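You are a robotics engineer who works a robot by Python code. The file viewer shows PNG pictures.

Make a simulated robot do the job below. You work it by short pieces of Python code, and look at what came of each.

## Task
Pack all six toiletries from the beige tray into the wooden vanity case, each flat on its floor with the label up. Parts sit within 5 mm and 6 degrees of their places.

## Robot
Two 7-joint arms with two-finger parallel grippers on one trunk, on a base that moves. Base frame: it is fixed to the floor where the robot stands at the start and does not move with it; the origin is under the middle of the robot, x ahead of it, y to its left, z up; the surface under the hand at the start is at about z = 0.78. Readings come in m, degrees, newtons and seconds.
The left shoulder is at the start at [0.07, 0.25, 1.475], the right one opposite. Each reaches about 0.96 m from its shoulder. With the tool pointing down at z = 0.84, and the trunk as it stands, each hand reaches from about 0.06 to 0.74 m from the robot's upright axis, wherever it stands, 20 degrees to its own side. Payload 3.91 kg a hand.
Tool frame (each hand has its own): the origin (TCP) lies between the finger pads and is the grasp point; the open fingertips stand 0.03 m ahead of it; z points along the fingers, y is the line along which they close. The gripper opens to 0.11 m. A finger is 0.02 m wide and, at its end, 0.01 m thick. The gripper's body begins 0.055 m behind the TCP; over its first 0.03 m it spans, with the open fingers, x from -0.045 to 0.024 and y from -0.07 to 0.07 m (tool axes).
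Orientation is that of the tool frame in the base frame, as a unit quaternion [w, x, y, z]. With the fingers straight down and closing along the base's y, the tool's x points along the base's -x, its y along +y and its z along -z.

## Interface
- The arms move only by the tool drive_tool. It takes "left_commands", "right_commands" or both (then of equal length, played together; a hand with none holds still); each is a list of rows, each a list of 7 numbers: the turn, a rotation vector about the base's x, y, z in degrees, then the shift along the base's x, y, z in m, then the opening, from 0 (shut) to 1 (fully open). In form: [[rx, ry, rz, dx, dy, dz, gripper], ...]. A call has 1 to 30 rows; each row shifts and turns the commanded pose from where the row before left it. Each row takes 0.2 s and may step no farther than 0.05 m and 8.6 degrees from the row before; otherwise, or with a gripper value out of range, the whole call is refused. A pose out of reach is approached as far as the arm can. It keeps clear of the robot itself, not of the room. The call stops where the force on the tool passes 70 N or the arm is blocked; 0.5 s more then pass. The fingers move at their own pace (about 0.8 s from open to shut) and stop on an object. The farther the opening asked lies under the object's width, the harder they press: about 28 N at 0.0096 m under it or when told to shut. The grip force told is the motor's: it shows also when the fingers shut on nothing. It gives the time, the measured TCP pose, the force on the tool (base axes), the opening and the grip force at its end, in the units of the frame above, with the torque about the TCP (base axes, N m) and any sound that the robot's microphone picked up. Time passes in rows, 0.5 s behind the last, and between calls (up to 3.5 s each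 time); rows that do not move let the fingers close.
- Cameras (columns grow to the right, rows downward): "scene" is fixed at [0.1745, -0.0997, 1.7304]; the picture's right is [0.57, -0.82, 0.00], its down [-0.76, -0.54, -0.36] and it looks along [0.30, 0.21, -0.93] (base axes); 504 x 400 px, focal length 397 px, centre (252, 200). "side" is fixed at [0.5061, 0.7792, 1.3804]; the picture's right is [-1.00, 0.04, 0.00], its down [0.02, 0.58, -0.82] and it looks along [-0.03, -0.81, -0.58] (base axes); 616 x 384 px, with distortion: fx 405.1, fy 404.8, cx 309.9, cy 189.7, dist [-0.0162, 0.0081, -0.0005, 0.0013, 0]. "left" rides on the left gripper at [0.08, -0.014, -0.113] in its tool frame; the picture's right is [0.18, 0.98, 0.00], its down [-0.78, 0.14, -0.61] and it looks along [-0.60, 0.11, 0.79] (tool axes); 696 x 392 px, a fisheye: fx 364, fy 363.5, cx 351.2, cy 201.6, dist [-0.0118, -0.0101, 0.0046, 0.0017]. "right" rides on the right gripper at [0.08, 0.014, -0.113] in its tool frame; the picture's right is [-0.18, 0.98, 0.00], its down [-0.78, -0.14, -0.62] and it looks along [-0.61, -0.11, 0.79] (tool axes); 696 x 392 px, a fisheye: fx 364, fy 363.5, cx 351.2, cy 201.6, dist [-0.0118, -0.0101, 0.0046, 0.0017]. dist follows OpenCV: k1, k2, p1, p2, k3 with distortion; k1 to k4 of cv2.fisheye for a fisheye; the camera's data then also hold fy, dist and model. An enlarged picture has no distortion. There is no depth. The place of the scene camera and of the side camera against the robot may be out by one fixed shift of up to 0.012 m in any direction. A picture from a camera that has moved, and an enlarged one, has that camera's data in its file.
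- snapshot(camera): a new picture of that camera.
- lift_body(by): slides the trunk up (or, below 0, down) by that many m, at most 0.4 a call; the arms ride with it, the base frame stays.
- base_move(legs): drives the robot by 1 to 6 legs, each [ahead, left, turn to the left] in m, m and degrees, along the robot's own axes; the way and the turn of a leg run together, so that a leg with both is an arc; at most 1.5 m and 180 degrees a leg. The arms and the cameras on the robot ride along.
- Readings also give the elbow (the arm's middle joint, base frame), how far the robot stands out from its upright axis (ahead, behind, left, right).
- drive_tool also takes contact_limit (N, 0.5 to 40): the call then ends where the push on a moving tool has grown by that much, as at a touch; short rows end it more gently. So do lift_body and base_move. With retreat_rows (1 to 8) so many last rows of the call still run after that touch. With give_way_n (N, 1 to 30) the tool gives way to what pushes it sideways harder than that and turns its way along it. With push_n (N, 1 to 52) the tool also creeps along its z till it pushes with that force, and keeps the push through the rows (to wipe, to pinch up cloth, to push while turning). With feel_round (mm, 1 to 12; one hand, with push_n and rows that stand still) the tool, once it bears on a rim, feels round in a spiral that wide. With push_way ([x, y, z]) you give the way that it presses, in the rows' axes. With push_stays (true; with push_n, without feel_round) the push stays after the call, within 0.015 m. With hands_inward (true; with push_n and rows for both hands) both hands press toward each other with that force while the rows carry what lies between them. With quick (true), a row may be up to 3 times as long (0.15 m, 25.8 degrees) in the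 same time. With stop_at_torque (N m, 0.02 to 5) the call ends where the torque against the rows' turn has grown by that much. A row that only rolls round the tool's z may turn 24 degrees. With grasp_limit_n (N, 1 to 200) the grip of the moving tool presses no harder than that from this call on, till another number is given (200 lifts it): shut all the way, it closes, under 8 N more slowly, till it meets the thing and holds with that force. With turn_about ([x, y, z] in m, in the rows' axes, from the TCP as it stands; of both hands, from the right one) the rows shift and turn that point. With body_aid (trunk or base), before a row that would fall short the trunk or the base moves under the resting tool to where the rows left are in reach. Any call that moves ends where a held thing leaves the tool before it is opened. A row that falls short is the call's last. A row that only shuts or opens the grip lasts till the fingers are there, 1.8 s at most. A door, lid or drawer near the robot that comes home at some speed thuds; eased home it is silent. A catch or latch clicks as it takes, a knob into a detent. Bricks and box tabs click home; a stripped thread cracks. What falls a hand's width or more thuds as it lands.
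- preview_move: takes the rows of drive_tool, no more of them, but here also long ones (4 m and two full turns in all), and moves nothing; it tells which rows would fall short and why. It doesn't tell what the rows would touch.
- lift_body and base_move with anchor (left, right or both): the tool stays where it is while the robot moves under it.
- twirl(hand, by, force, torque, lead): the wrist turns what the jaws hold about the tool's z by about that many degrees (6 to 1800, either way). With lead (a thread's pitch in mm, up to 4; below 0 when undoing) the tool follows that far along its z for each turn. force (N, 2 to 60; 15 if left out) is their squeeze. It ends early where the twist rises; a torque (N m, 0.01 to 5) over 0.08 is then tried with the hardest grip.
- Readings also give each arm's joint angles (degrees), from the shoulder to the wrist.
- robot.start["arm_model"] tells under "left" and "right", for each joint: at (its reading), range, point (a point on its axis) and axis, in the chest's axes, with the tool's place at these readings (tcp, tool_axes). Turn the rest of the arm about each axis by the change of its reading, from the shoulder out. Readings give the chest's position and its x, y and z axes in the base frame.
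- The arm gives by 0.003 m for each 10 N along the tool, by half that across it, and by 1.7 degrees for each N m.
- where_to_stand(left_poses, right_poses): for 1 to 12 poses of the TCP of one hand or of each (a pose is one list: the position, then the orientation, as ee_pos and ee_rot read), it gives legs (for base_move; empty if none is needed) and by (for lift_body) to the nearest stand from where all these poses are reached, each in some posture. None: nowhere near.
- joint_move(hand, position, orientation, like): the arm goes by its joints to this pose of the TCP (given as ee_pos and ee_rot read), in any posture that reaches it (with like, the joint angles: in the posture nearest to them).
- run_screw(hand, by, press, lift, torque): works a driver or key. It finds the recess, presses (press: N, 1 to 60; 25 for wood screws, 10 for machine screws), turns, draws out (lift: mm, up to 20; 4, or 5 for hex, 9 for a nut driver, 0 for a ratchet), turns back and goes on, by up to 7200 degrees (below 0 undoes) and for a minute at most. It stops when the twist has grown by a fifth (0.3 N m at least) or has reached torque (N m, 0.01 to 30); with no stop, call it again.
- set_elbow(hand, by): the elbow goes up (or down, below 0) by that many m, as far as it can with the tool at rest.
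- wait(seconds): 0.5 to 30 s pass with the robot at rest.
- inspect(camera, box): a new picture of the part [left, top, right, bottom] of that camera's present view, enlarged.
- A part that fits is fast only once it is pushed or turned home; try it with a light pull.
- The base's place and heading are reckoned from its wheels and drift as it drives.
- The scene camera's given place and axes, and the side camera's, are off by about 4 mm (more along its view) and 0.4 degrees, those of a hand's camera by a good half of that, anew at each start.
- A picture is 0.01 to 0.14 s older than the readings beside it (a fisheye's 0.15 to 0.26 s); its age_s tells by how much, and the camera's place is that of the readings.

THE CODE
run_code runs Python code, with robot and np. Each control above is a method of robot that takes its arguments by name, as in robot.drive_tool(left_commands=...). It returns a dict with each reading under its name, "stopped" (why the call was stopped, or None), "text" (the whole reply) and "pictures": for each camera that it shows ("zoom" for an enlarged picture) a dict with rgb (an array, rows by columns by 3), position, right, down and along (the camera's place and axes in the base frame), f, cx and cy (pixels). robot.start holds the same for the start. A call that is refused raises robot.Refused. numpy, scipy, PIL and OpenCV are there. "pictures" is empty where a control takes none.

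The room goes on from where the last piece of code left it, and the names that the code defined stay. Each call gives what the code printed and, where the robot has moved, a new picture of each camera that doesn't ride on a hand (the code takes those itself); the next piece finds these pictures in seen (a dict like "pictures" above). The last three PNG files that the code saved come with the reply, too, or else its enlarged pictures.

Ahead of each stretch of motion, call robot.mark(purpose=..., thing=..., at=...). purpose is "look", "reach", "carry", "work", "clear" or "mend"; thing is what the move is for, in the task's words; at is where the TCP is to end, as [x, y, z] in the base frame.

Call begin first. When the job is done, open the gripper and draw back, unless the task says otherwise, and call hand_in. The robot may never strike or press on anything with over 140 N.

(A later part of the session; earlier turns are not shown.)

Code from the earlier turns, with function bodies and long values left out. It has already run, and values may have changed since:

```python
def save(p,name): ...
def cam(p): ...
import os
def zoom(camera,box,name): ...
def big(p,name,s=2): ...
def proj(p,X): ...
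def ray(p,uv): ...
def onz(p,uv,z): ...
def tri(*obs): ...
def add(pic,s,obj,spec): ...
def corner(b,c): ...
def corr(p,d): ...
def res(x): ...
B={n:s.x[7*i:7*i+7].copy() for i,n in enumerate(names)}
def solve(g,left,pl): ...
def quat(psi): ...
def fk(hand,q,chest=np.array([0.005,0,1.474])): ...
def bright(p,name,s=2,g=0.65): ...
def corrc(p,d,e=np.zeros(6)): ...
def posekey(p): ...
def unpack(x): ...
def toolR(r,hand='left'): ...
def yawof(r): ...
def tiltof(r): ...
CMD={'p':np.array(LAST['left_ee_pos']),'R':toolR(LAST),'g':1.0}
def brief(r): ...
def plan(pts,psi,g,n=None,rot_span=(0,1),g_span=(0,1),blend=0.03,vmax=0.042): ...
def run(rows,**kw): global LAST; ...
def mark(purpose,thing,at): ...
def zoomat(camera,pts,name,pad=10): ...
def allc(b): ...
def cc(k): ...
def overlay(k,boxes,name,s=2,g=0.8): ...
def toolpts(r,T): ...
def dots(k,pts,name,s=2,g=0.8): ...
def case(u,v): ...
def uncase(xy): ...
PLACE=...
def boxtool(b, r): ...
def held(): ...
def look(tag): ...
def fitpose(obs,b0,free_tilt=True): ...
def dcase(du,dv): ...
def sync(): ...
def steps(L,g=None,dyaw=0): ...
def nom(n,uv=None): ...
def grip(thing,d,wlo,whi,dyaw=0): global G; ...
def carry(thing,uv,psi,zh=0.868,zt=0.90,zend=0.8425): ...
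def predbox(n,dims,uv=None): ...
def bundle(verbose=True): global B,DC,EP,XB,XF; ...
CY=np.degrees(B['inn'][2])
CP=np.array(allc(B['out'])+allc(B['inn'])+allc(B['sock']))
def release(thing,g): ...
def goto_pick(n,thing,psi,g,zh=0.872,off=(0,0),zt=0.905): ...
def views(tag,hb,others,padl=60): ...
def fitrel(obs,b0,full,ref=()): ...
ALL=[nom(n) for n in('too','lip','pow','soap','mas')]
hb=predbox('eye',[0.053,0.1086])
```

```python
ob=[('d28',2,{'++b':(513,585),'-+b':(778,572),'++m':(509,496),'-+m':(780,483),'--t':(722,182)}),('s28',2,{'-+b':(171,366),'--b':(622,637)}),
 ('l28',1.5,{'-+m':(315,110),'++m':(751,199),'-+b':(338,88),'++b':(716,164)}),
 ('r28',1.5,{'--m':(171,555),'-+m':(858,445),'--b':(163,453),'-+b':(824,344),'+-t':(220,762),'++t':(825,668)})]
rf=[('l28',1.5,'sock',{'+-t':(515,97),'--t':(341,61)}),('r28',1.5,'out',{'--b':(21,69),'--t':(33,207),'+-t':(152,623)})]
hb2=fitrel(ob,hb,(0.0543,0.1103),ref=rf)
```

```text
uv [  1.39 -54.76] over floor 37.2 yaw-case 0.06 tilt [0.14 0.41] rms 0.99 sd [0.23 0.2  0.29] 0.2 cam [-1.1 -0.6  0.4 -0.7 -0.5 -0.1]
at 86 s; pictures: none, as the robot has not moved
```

```python
mark('carry','eye shadow',CMD['p']+np.r_[dcase(-1.5,-0.5),-0.027])
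r=run(steps([(-1.2,-0.5,-1.8),(-0.3,0,-3.8)]+[(0,0,-4.5)]*4+[(0,0,-2.2),(0,0,-1.2)]),contact_limit=4)
```

```text
t 88.1 pos [ 0.4616 -0.1741  0.8555] yaw -87.25 tilt [ 0.08 -0.08] F [1.6, -0.4, 0.8] T [-0.01, -0.02, -0.01] w 0.0543 gf 16.3 stopped None
  cmd [ 0.463  -0.1738  0.856 ] q [37.4, -12.9, -80.1, 49.1, 36.4, -72.6, -21.2] right elbow [-0.1996, -0.2712, 1.1809]
   ["left joints allow a turn about the tool's z of: [160.0, -10.0]"]
at 88 s; pictures: scene, side
```

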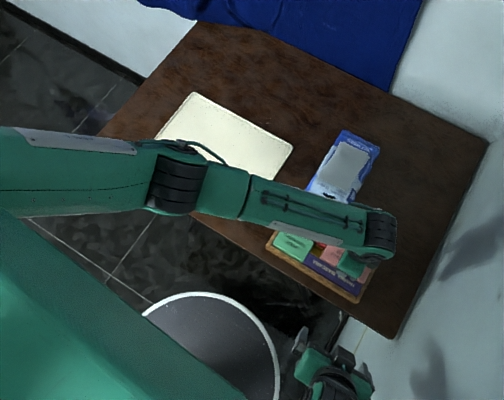

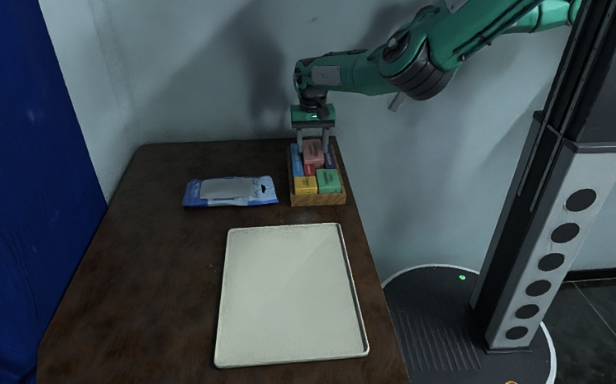

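```python
hb=nom('eye'); hb[5:]+=0.010; views('29',hb,[B['out']],50); os.utime('r_o.png')
```

```text
at 88 s; pictures: d_o.png, l_o.png, r_o.png
```

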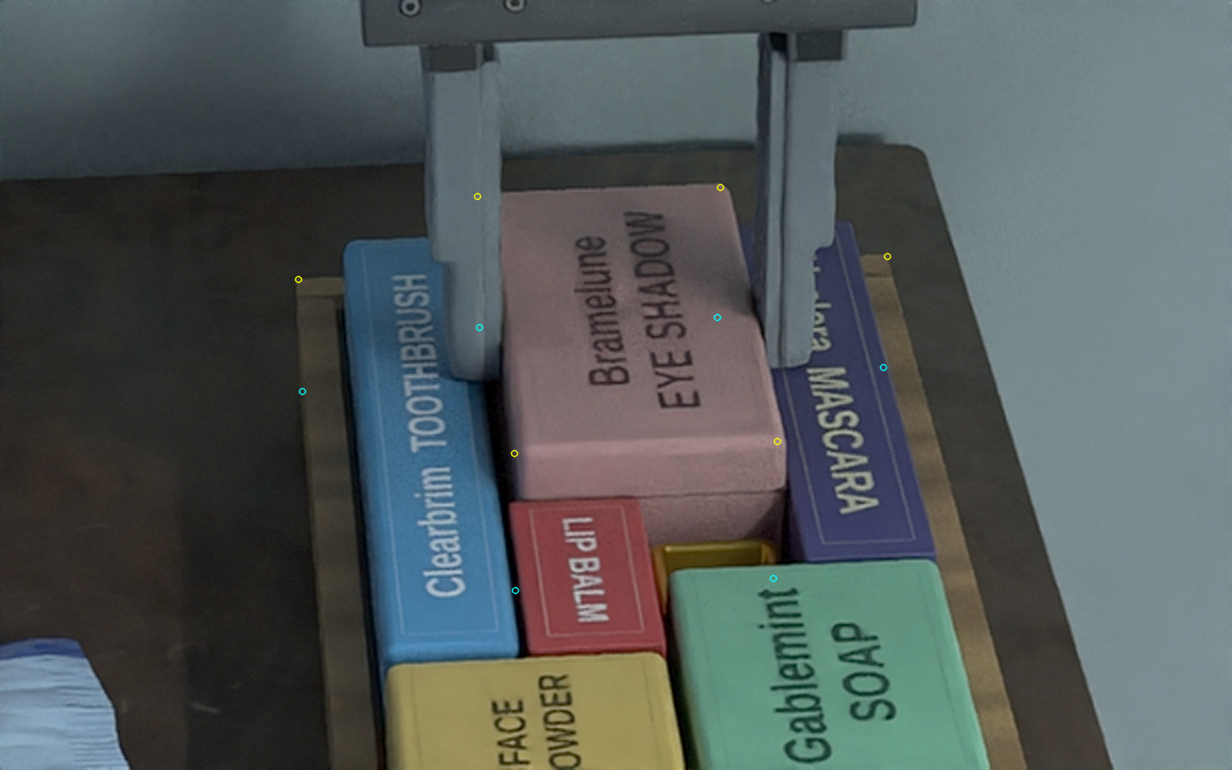

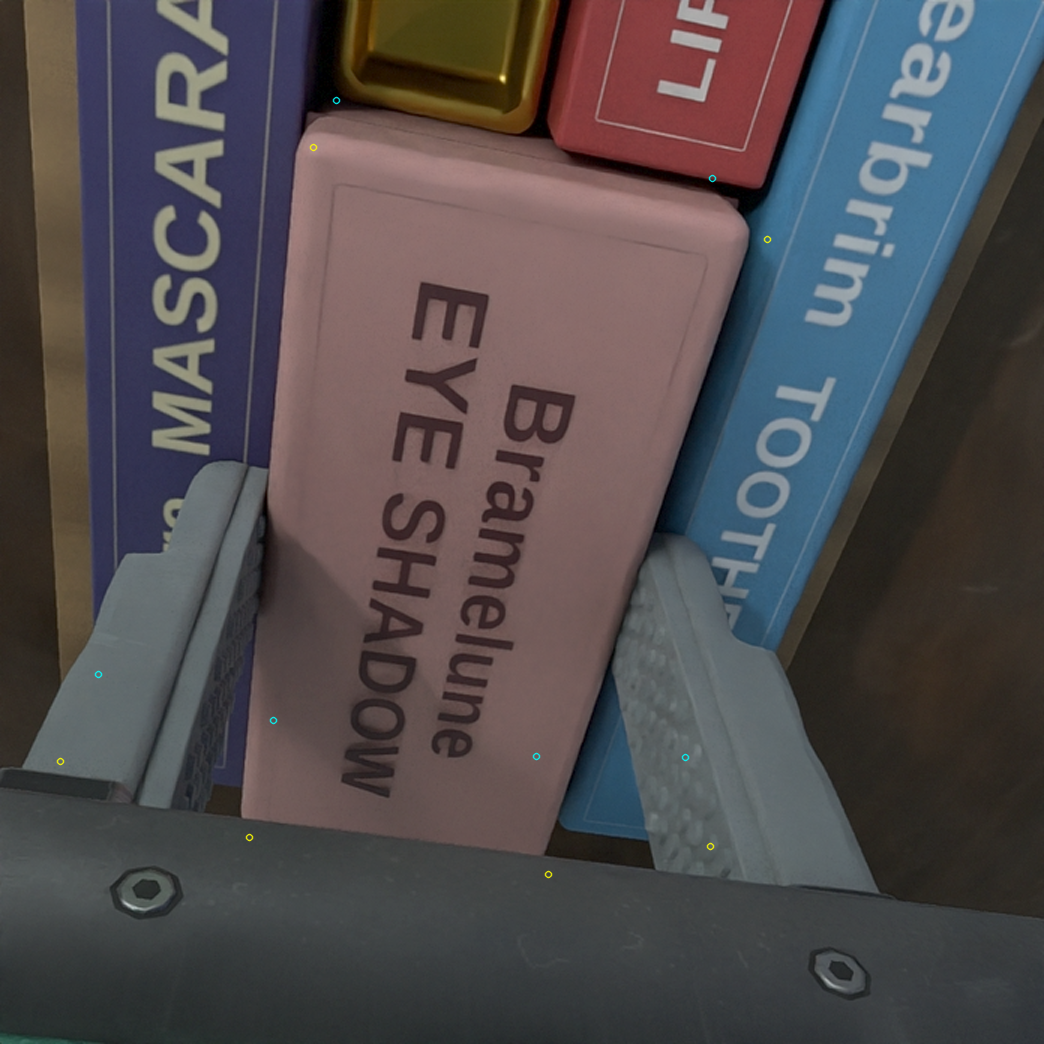

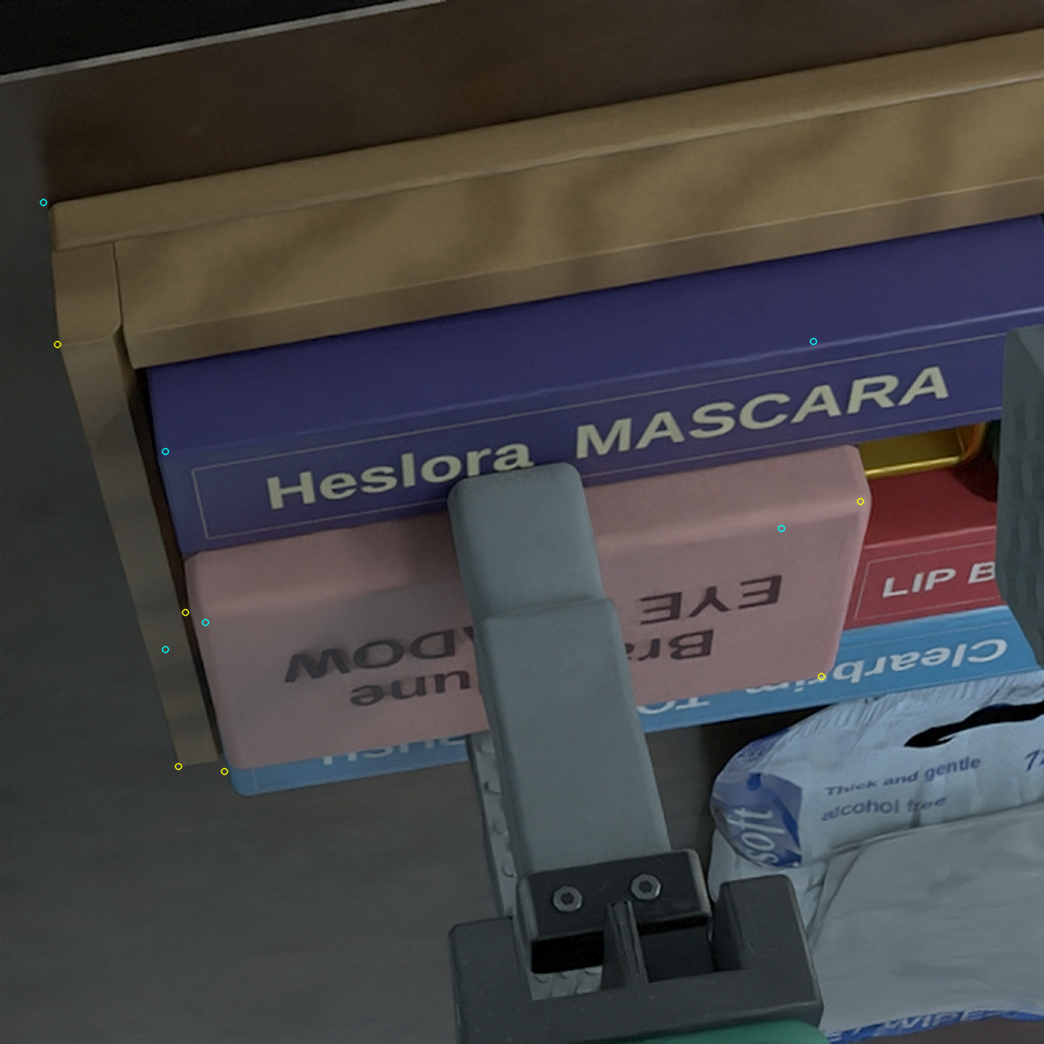

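```python
release('eye shadow',0.58)
```

```text
t 88.6 pos [ 0.4613 -0.1742  0.8555] yaw -87.25 tilt [0.08 0.08] F [-2.4, -0.1, 3.0] T [0.03, -0.02, 0.03] w 0.064 gf 0.0 stopped None
  cmd [ 0.463  -0.1738  0.856 ] q [37.4, -13.1, -80.1, 48.8, 36.4, -72.6, -21.3] right elbow [-0.1996, -0.2712, 1.1809]
   ["left joints allow a turn about the tool's z of: [160.0, -10.0]"]
at 89 s; pictures: scene, side
```

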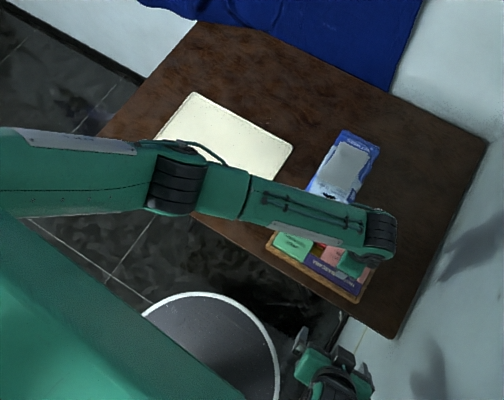

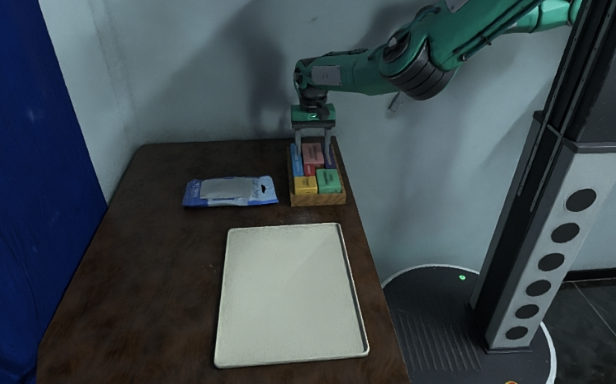

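```python
hb=nom('eye'); views('30',hb,[B['out']],50); os.utime('r_o.png')
```

```text
at 89 s; pictures: d_o.png, l_o.png, r_o.png
```

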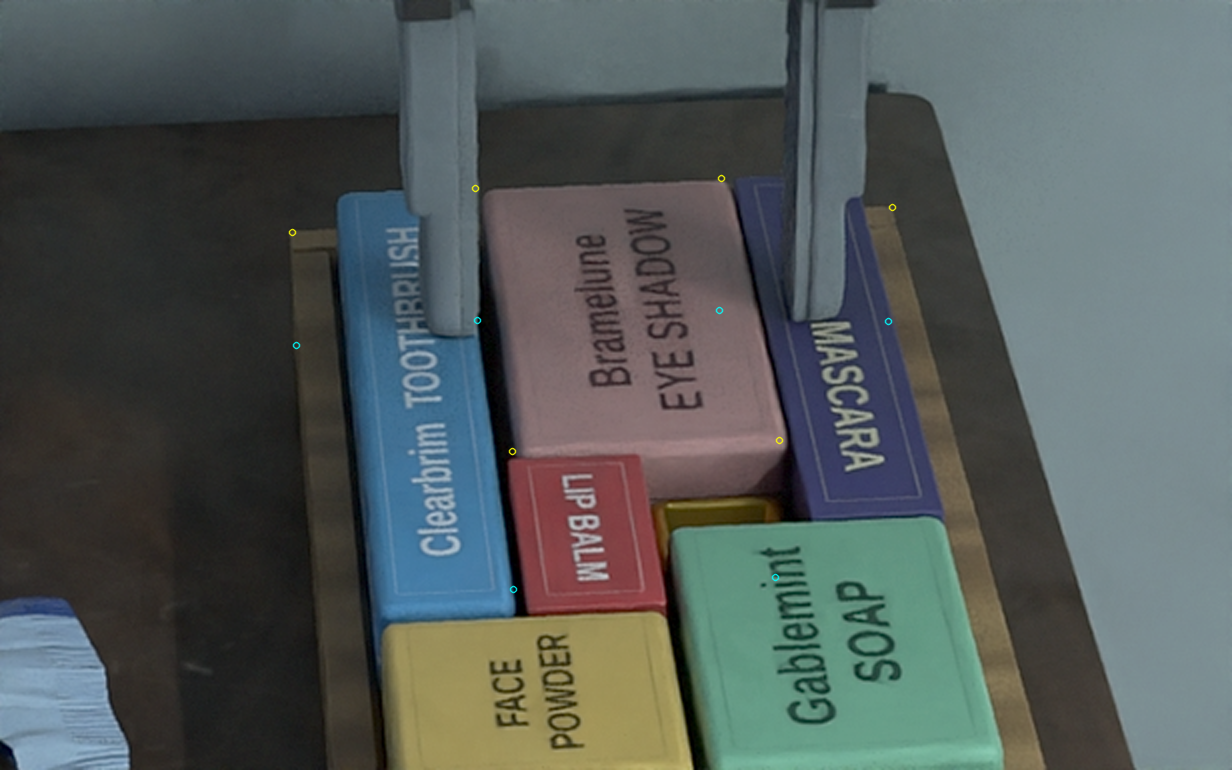

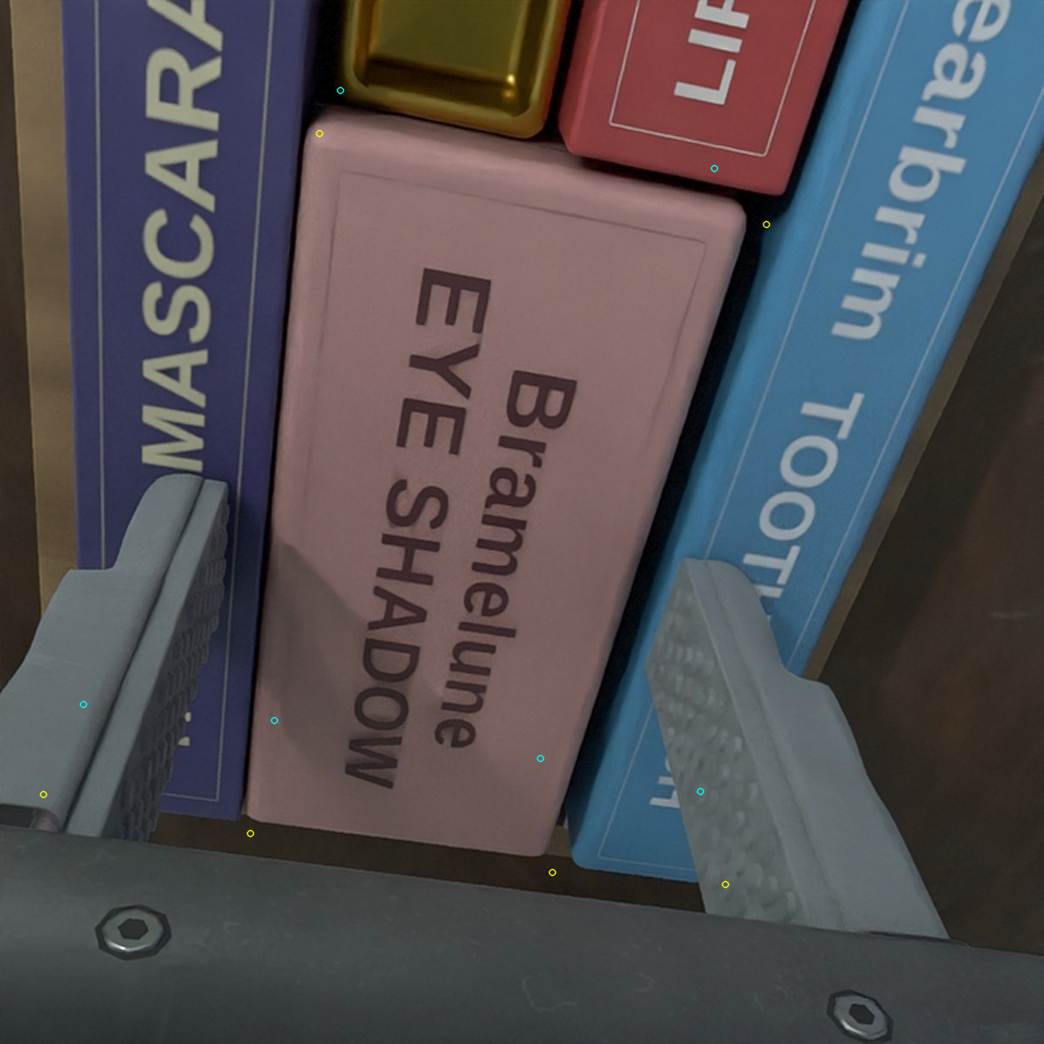

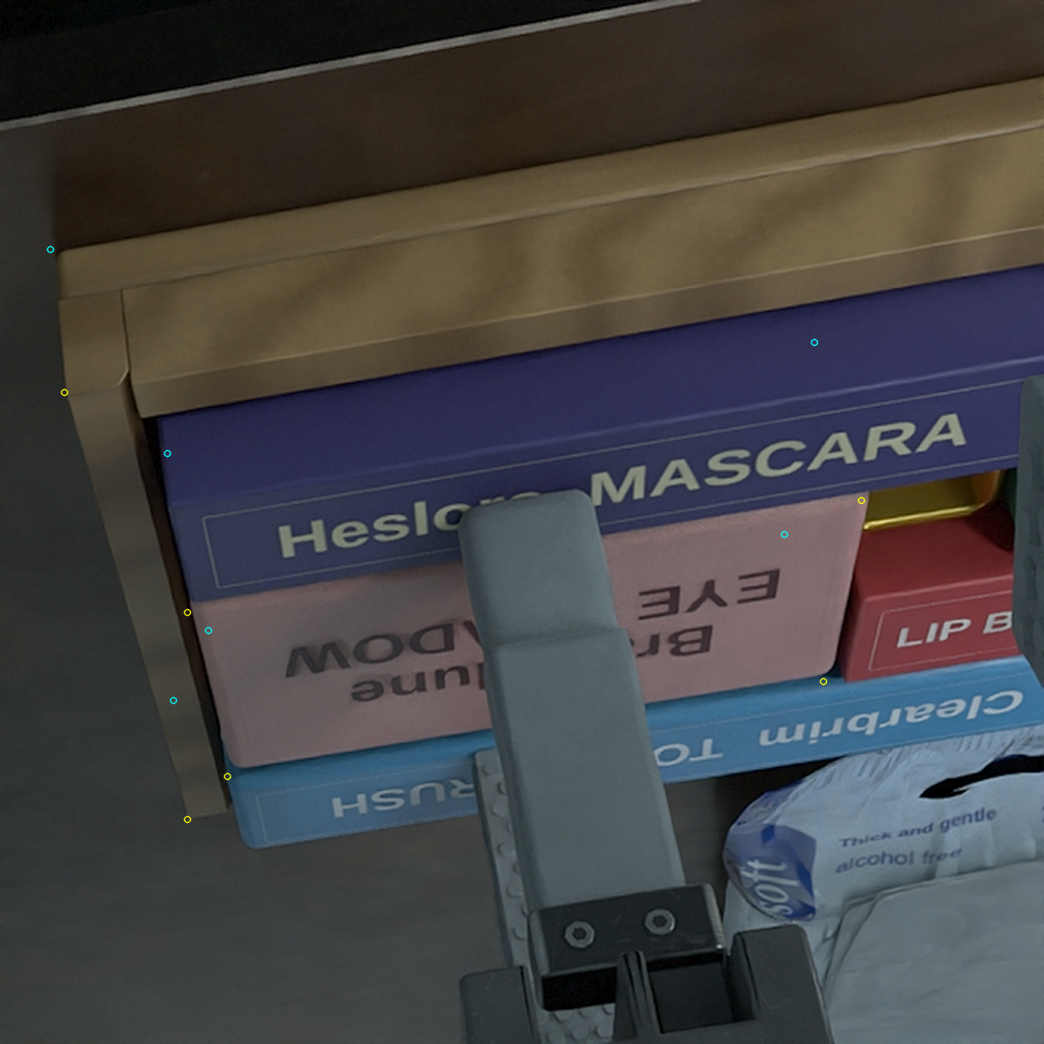

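```python
p=CMD['p']; end=[0.47,0.13,1.02]
mark('clear','vanity case',end)
rows=plan([[p[0],p[1],0.93],end],CY-90,1.0,g_span=(0.35,0.9))
t=robot.preview_move(left_commands=rows)['text']; assert 'every row' in t,t
r=run(rows)
```

```text
t 92.1 pos [0.4699 0.13   1.0179] yaw -87.32 tilt [ 0.   -0.16] F [0.6, -0.2, 0.1] T [-0.04, -0.01, 0.0] w 0.1099 gf 0.0 stopped None
  cmd [0.47 0.13 1.02] q [40.5, 34.1, -70.1, 106.3, 49.2, -90.1, -22.5] right elbow [-0.1993, -0.2728, 1.1793]
   ["left joints allow a turn about the tool's z of: [160.0, -250.0]"]
at 92 s; pictures: scene, side
```

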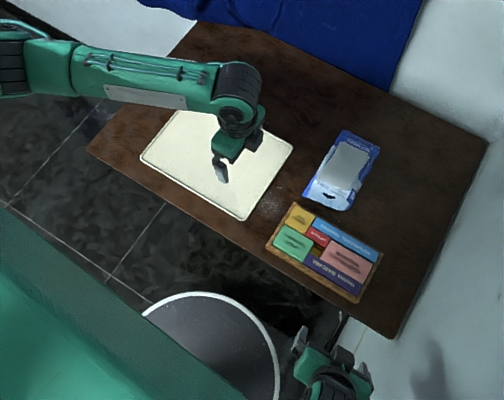

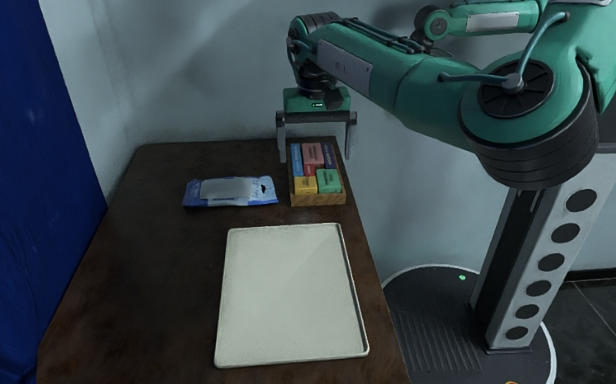

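```python
ALL=[nom(n) for n in PLACE]
zoomat('scene',CP,'s31',6); zoomat('left',CP,'l31',10); zoomat('right',CP,'r31',20)
overlay('s31',ALL+[B['out']],'a.png',2,0.7); overlay('l31',ALL,'b.png',1.5,0.7); overlay('r31',ALL,'c.png',1.5,0.7)
```

```text
at 92 s; pictures: a.png, b.png, c.png
```

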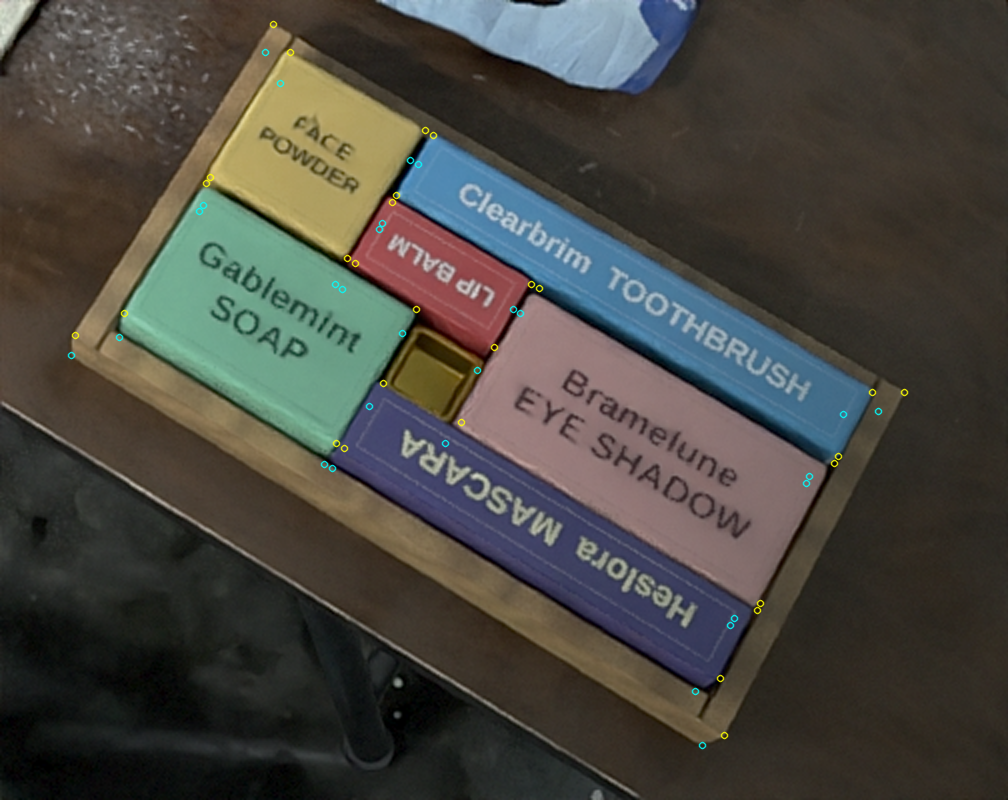

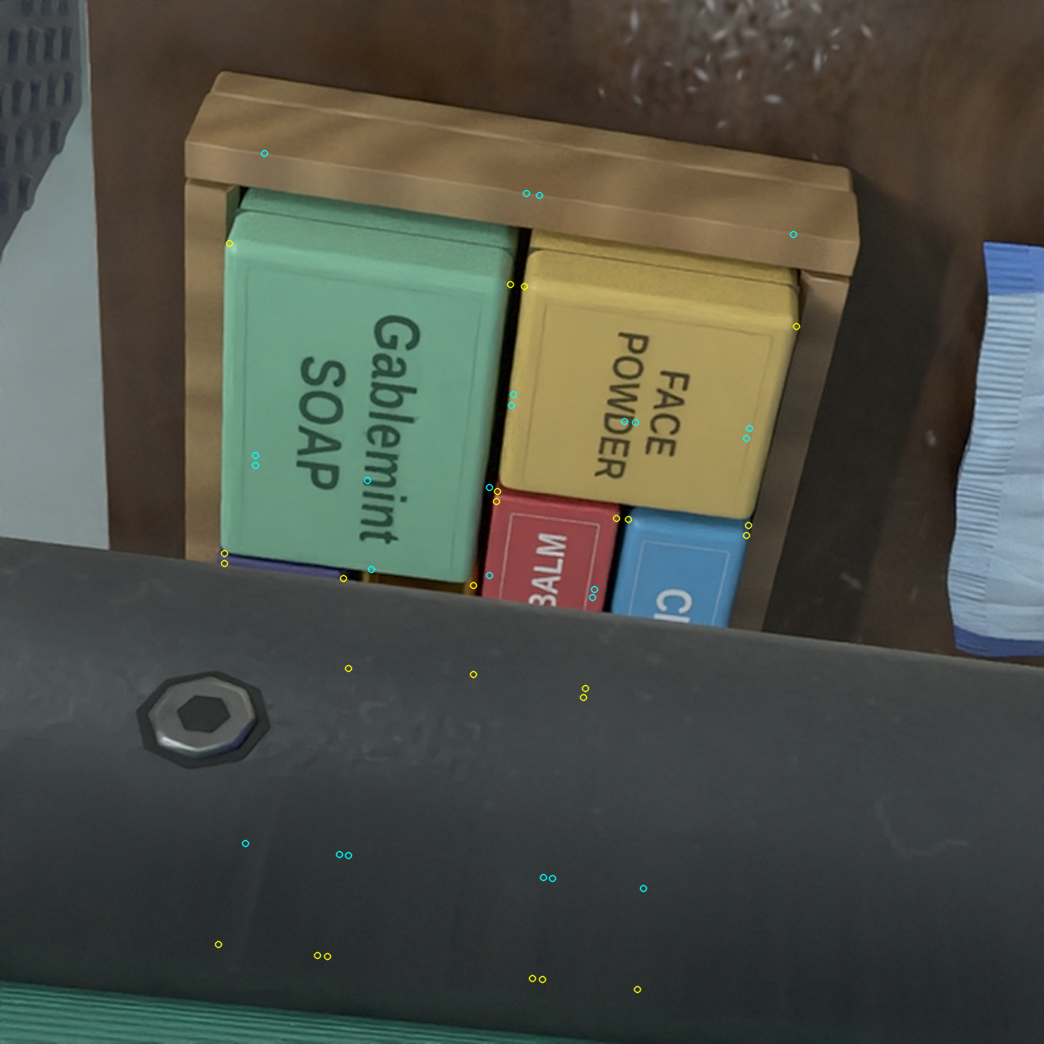

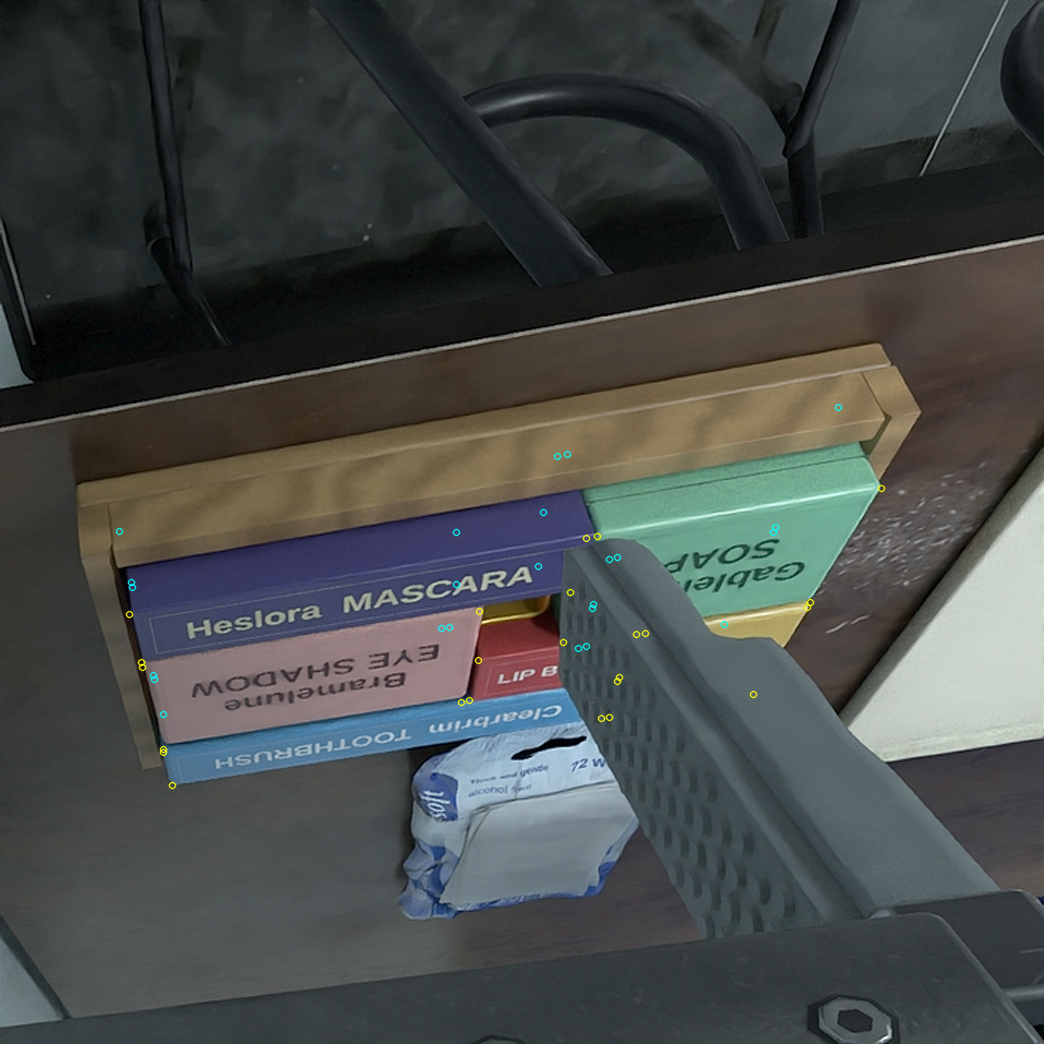

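Request:
hand_in()

```text
Handed in.
```

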